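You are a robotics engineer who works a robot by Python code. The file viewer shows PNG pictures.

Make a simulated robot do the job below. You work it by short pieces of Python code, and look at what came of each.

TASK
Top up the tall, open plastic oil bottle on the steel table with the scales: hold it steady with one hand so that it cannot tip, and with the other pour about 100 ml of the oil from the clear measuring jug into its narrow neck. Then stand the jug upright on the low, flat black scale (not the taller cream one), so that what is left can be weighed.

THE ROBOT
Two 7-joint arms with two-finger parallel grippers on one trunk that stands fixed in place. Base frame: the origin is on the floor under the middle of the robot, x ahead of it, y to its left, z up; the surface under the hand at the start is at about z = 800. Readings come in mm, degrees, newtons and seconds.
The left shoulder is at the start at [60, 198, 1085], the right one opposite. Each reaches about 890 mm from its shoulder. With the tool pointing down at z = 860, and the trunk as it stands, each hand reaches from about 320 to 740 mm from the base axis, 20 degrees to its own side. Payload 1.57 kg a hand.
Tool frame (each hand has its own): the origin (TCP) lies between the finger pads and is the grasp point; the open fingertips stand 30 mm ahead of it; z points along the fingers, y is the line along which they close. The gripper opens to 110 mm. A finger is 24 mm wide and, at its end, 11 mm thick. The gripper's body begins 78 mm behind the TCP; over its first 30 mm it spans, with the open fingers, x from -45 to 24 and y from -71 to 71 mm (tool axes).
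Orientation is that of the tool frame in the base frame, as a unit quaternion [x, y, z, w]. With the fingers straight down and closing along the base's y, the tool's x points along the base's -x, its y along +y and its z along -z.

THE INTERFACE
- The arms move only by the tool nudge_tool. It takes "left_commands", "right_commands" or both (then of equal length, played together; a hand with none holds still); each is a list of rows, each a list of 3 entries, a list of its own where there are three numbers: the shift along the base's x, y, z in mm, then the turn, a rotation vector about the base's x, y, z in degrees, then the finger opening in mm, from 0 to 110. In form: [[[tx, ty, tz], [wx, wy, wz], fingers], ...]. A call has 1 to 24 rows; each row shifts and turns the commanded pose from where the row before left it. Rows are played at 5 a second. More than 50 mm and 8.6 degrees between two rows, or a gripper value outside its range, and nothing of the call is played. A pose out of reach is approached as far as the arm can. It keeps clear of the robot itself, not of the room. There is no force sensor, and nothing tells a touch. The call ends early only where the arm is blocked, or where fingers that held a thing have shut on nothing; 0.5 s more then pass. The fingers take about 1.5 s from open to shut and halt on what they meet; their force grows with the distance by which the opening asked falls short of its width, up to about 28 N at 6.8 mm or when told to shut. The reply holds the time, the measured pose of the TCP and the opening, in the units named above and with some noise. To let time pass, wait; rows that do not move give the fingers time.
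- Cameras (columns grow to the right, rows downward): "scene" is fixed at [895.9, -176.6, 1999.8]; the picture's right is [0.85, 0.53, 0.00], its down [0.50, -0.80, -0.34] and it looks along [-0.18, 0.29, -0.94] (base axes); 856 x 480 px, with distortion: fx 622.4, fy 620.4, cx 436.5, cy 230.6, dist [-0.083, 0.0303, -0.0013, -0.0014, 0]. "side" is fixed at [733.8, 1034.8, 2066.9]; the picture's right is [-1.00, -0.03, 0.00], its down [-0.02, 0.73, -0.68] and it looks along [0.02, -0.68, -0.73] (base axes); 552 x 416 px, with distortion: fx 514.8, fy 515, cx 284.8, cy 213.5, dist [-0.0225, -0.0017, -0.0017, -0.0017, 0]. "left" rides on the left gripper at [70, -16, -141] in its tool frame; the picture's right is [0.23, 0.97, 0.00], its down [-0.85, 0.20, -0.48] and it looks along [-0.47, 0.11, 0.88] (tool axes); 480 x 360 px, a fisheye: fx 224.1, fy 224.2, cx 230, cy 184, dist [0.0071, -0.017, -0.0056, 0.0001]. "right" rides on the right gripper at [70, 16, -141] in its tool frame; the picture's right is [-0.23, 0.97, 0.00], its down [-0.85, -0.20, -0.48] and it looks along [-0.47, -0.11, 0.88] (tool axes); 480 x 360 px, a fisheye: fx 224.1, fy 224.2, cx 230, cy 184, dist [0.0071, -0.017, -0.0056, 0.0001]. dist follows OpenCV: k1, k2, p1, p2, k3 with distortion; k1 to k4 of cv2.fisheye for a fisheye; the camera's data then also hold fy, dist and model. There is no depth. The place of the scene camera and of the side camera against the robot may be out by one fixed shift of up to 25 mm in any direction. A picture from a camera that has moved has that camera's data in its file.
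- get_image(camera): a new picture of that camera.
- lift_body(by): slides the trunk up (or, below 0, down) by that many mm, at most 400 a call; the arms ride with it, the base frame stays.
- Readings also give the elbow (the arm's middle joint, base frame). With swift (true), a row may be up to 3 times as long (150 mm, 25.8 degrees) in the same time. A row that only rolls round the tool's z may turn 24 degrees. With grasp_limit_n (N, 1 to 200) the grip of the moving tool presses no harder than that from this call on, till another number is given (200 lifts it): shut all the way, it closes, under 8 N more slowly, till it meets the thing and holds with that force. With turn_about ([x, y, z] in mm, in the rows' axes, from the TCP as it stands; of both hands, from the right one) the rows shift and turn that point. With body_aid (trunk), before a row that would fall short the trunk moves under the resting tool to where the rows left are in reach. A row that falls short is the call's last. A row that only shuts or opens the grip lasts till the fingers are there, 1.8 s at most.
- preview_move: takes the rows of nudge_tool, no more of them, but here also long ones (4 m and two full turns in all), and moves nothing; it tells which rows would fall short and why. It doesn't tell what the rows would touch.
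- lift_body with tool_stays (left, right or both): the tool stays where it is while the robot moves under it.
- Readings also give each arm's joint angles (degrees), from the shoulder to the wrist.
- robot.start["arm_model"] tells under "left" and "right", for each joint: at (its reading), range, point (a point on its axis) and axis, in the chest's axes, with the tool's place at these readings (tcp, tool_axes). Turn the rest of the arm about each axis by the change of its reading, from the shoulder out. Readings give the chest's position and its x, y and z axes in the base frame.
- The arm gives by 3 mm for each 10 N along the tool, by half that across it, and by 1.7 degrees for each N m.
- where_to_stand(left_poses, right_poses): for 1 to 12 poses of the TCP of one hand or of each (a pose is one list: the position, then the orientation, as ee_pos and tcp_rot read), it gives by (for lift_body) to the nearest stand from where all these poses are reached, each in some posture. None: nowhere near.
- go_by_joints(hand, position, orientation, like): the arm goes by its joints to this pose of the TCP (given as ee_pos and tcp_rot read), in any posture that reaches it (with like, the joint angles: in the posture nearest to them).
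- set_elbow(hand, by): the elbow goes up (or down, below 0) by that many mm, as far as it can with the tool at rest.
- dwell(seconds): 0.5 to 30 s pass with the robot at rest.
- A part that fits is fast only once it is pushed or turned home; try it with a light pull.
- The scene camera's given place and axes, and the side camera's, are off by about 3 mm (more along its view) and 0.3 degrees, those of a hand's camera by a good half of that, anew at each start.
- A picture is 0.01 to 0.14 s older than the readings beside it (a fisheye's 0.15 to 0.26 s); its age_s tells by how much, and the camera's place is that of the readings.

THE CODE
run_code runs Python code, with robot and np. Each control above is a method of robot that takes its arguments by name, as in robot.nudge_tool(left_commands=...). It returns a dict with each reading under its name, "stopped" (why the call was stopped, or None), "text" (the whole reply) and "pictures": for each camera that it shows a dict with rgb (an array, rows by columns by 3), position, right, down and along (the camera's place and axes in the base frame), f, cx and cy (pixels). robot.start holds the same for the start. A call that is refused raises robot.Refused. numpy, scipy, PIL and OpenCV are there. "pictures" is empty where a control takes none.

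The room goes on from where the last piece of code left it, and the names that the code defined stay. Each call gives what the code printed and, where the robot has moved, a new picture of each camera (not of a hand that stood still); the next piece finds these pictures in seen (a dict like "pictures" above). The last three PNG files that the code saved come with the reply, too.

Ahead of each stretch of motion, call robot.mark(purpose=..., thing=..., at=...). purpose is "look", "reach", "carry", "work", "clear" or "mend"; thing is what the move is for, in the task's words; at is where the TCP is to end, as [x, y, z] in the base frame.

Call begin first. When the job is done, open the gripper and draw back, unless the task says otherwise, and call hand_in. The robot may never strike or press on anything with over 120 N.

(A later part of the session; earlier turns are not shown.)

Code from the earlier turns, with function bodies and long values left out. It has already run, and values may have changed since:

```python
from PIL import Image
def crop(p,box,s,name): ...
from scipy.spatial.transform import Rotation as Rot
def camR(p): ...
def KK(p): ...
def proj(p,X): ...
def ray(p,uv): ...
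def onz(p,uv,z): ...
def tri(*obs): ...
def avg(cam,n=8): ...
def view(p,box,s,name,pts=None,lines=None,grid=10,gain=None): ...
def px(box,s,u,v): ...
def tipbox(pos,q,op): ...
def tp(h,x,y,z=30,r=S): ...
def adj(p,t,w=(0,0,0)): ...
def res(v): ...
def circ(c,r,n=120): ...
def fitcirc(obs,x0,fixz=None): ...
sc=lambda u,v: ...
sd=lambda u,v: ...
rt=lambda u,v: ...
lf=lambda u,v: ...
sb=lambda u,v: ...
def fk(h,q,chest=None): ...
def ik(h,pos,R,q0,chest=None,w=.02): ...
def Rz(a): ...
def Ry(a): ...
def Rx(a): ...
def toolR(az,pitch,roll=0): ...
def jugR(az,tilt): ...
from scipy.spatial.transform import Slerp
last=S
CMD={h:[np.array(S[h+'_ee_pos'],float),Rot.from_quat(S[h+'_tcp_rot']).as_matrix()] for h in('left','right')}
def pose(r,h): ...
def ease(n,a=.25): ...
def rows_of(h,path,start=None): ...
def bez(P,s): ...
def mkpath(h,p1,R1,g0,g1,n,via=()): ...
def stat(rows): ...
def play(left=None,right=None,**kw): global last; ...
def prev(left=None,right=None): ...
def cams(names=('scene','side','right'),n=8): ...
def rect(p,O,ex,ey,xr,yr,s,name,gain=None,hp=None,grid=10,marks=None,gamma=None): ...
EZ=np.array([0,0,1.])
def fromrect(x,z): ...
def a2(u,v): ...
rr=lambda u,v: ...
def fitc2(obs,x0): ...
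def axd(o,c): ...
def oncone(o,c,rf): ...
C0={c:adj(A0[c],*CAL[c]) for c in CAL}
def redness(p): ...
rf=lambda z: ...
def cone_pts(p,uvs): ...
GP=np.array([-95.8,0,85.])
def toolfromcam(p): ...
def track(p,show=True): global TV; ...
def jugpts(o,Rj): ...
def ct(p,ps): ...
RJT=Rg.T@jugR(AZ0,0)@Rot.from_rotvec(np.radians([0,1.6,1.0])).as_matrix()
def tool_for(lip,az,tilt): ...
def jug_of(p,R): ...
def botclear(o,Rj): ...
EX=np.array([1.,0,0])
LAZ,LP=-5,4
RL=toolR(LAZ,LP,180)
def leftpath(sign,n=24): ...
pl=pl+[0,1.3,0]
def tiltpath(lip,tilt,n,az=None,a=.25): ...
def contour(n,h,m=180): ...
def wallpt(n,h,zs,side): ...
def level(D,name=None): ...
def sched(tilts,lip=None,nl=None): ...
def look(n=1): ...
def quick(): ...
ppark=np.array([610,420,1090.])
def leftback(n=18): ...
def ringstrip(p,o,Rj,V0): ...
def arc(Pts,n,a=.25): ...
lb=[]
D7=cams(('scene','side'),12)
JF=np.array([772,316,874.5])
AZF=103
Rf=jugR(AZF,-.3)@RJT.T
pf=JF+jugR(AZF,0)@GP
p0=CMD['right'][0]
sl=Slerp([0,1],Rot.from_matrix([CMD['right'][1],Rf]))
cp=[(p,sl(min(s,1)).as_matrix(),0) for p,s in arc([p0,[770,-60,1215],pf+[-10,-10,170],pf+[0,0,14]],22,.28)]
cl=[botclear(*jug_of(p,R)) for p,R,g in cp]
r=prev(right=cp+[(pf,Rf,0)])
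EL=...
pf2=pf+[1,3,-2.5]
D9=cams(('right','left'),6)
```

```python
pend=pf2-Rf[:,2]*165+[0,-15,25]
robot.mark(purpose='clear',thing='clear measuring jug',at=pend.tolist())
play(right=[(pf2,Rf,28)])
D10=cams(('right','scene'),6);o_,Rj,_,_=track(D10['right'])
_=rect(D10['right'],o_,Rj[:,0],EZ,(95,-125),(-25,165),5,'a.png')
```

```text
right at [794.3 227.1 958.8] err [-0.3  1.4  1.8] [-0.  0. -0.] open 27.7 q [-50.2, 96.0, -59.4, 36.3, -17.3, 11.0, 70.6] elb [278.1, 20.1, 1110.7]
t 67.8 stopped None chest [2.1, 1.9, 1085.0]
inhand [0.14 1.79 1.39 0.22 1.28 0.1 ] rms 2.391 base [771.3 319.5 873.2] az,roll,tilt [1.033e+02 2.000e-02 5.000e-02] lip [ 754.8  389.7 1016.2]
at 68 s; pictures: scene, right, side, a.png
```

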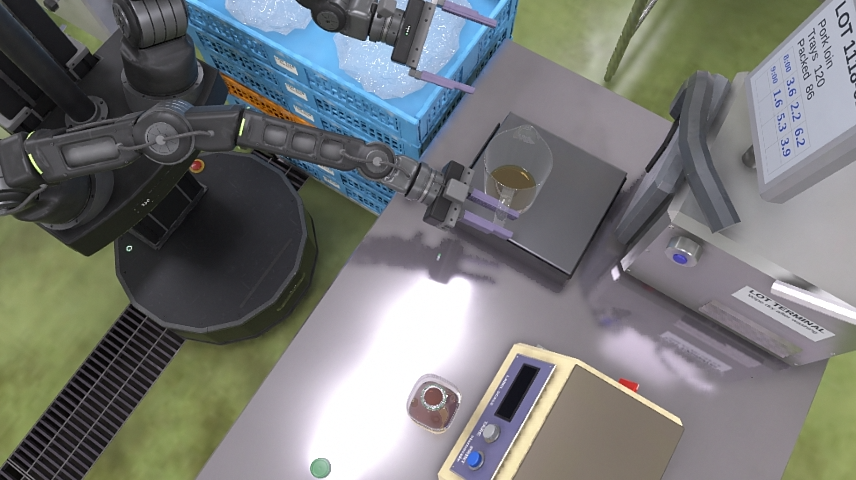

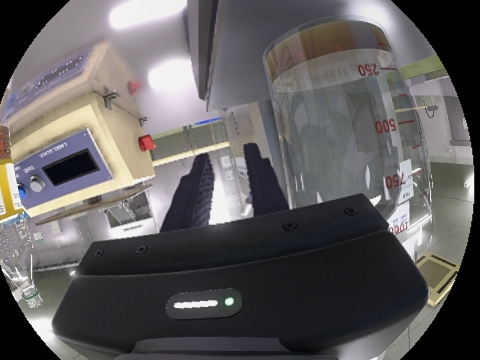

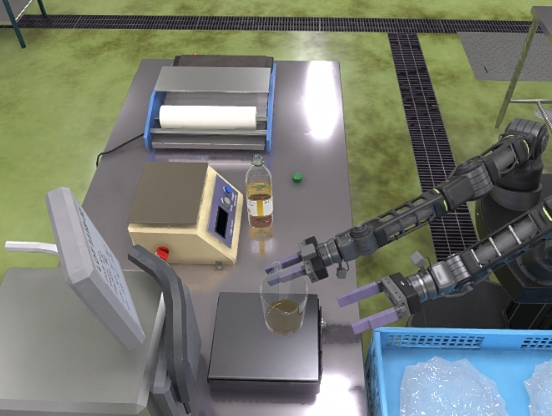

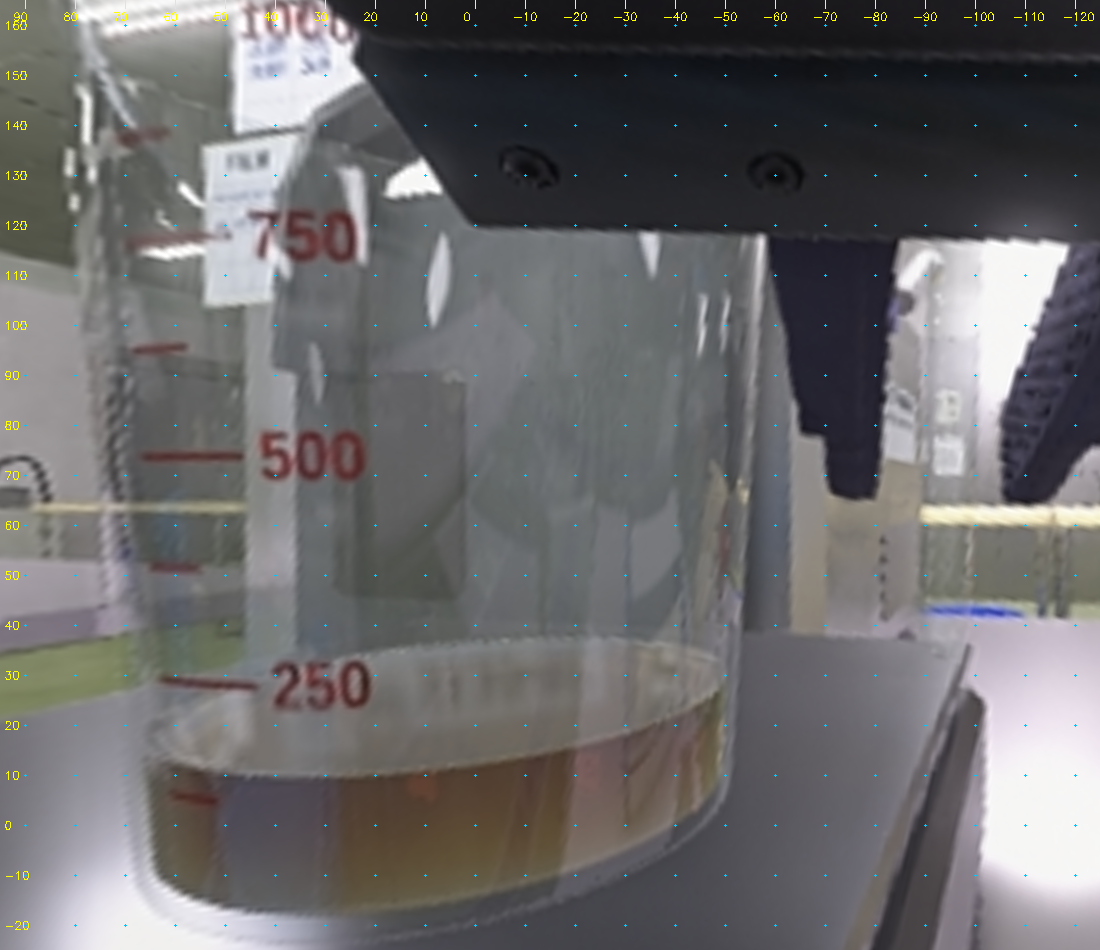

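```python
pend=pf2-Rf[:,2]*180+[0,-50,25]
bp=[(p,Rf,28 if s<.55 else 100) for p,s in arc([pf2,pf2-Rf[:,2]*90,pf2-Rf[:,2]*130,pend],11,.35)]
print([(Rf.T@(p-pf2)).round().tolist() for p,R,g in bp[:6]])
r=prev(right=bp);assert r['text'].startswith('every row')
robot.mark(purpose='clear',thing='clear measuring jug',at=pend.tolist())
play(right=bp)
F=cams(('right','scene','side'),10)
view(F['side'],(180,140,370,400),4,'a.png',grid=0)
view(F['scene'],(290,100,650,480),3,'b.png',grid=0)
_=rect(F['right'],[773,319,877],Rz(AZF)[:,0],EZ,(95,-125),(-45,165),4,'c.png')
```

```text
[[-0.0, -0.0, -4.0], [-0.0, -0.0, -15.0], [-0.0, -0.0, -35.0], [-0.0, -1.0, -62.0], [-1.0, -3.0, -91.0], [-4.0, -9.0, -120.0]]
[(np.float64(29.51378642261951), np.float64(0.0))] every row is in reach
right at [ 630.9  137.5 1046.1] err [ 1.4 -1.   2.5] [0.1 0.1 0. ] open 100.2 q [-90.7, 76.2, -71.1, 104.8, -19.2, -13.9, 75.1] elb [91.4, 64.8, 1248.0]
t 70.8 stopped None chest [1.5, 1.8, 1084.8]
at 71 s; pictures: scene, right, side, a.png, b.png, c.png
```

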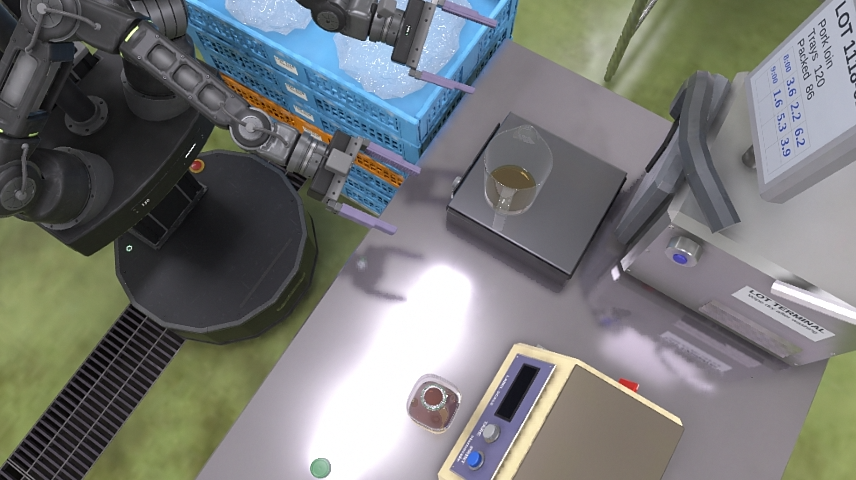

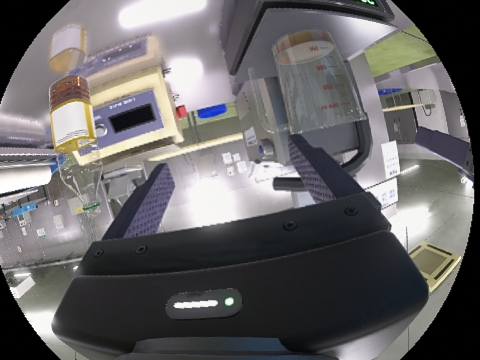

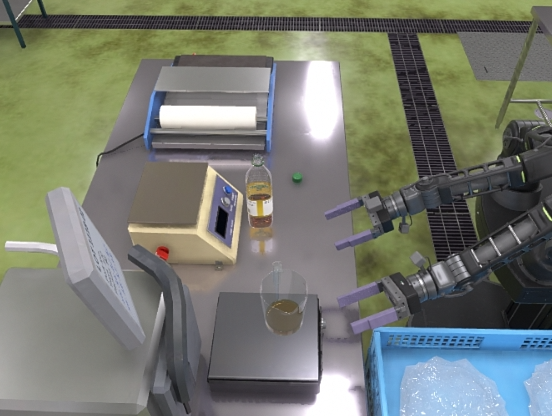

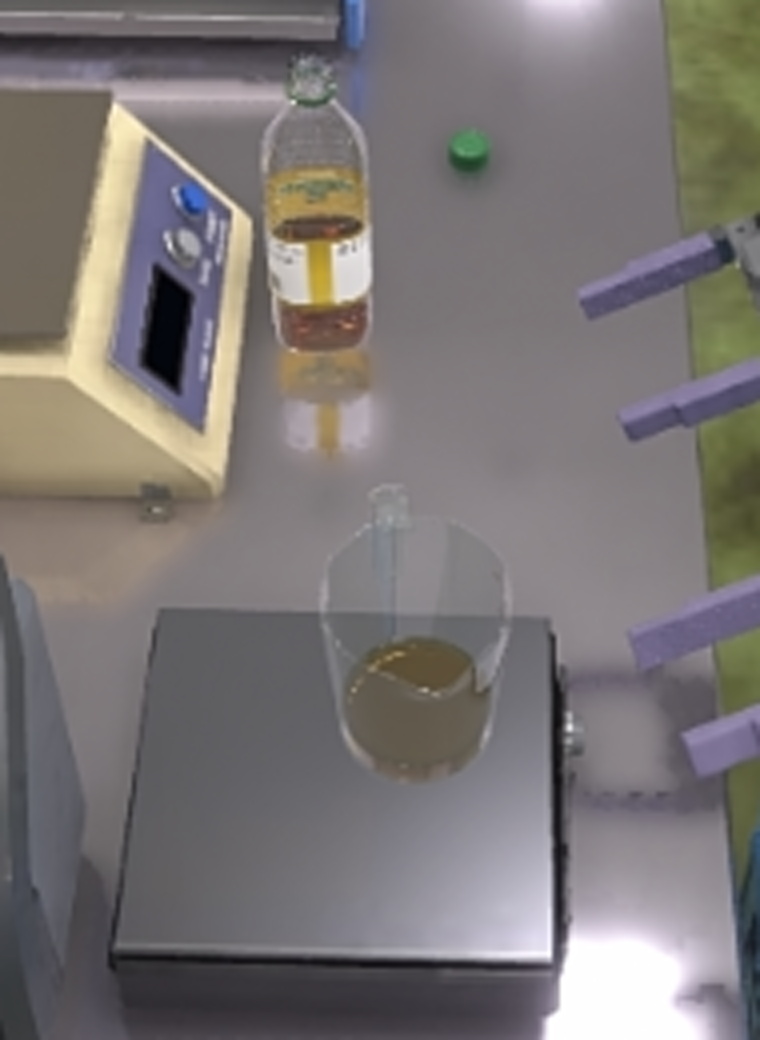

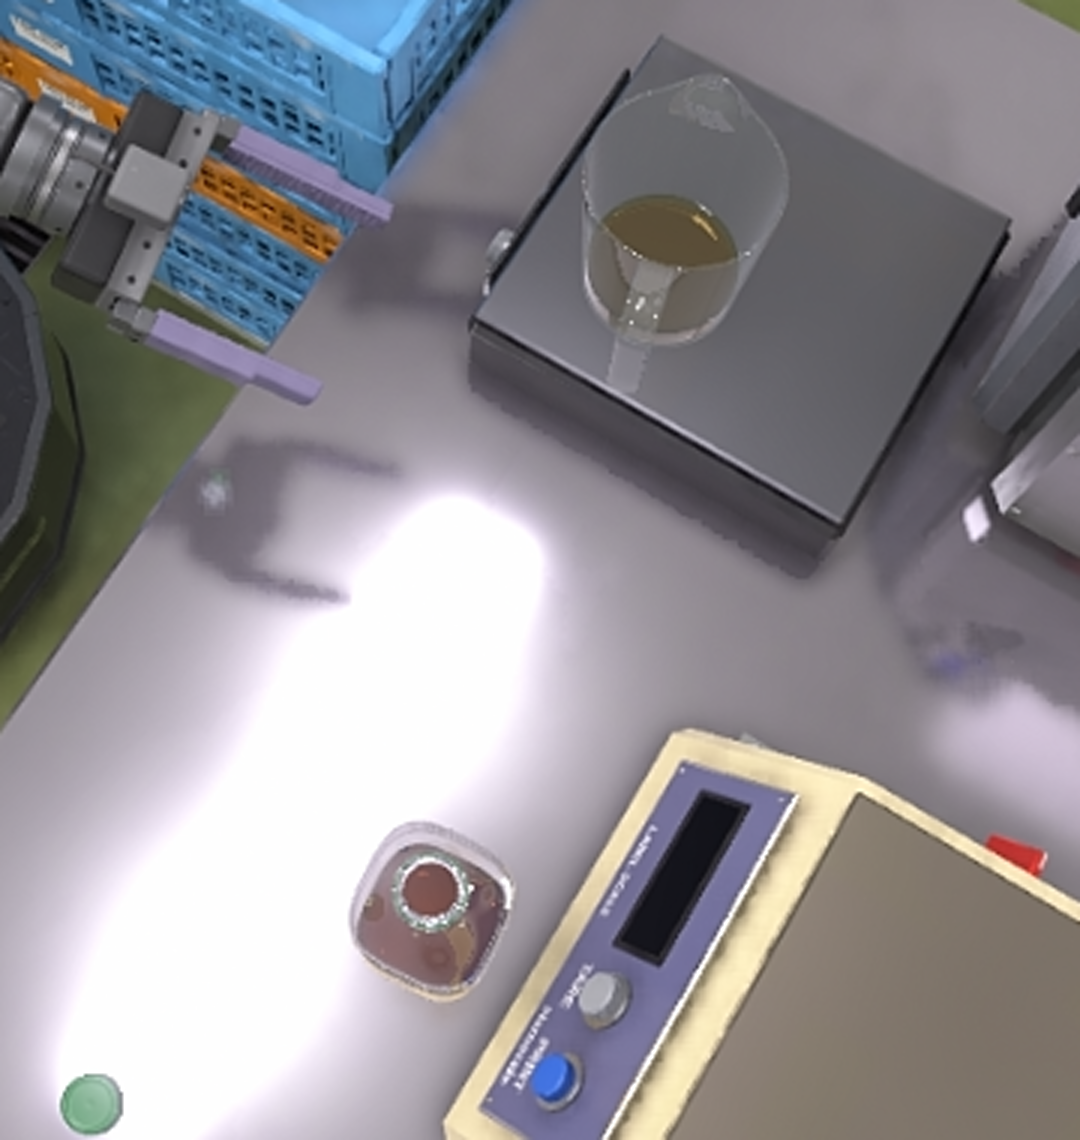

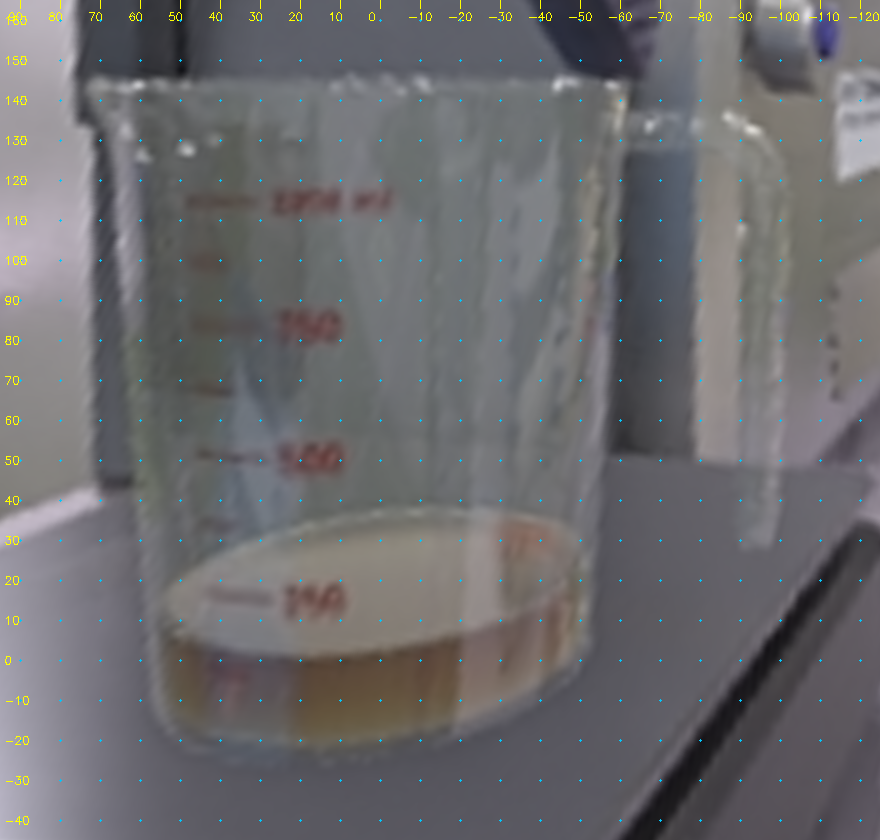

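Request:
hand_in()

```text
Handed in.
```

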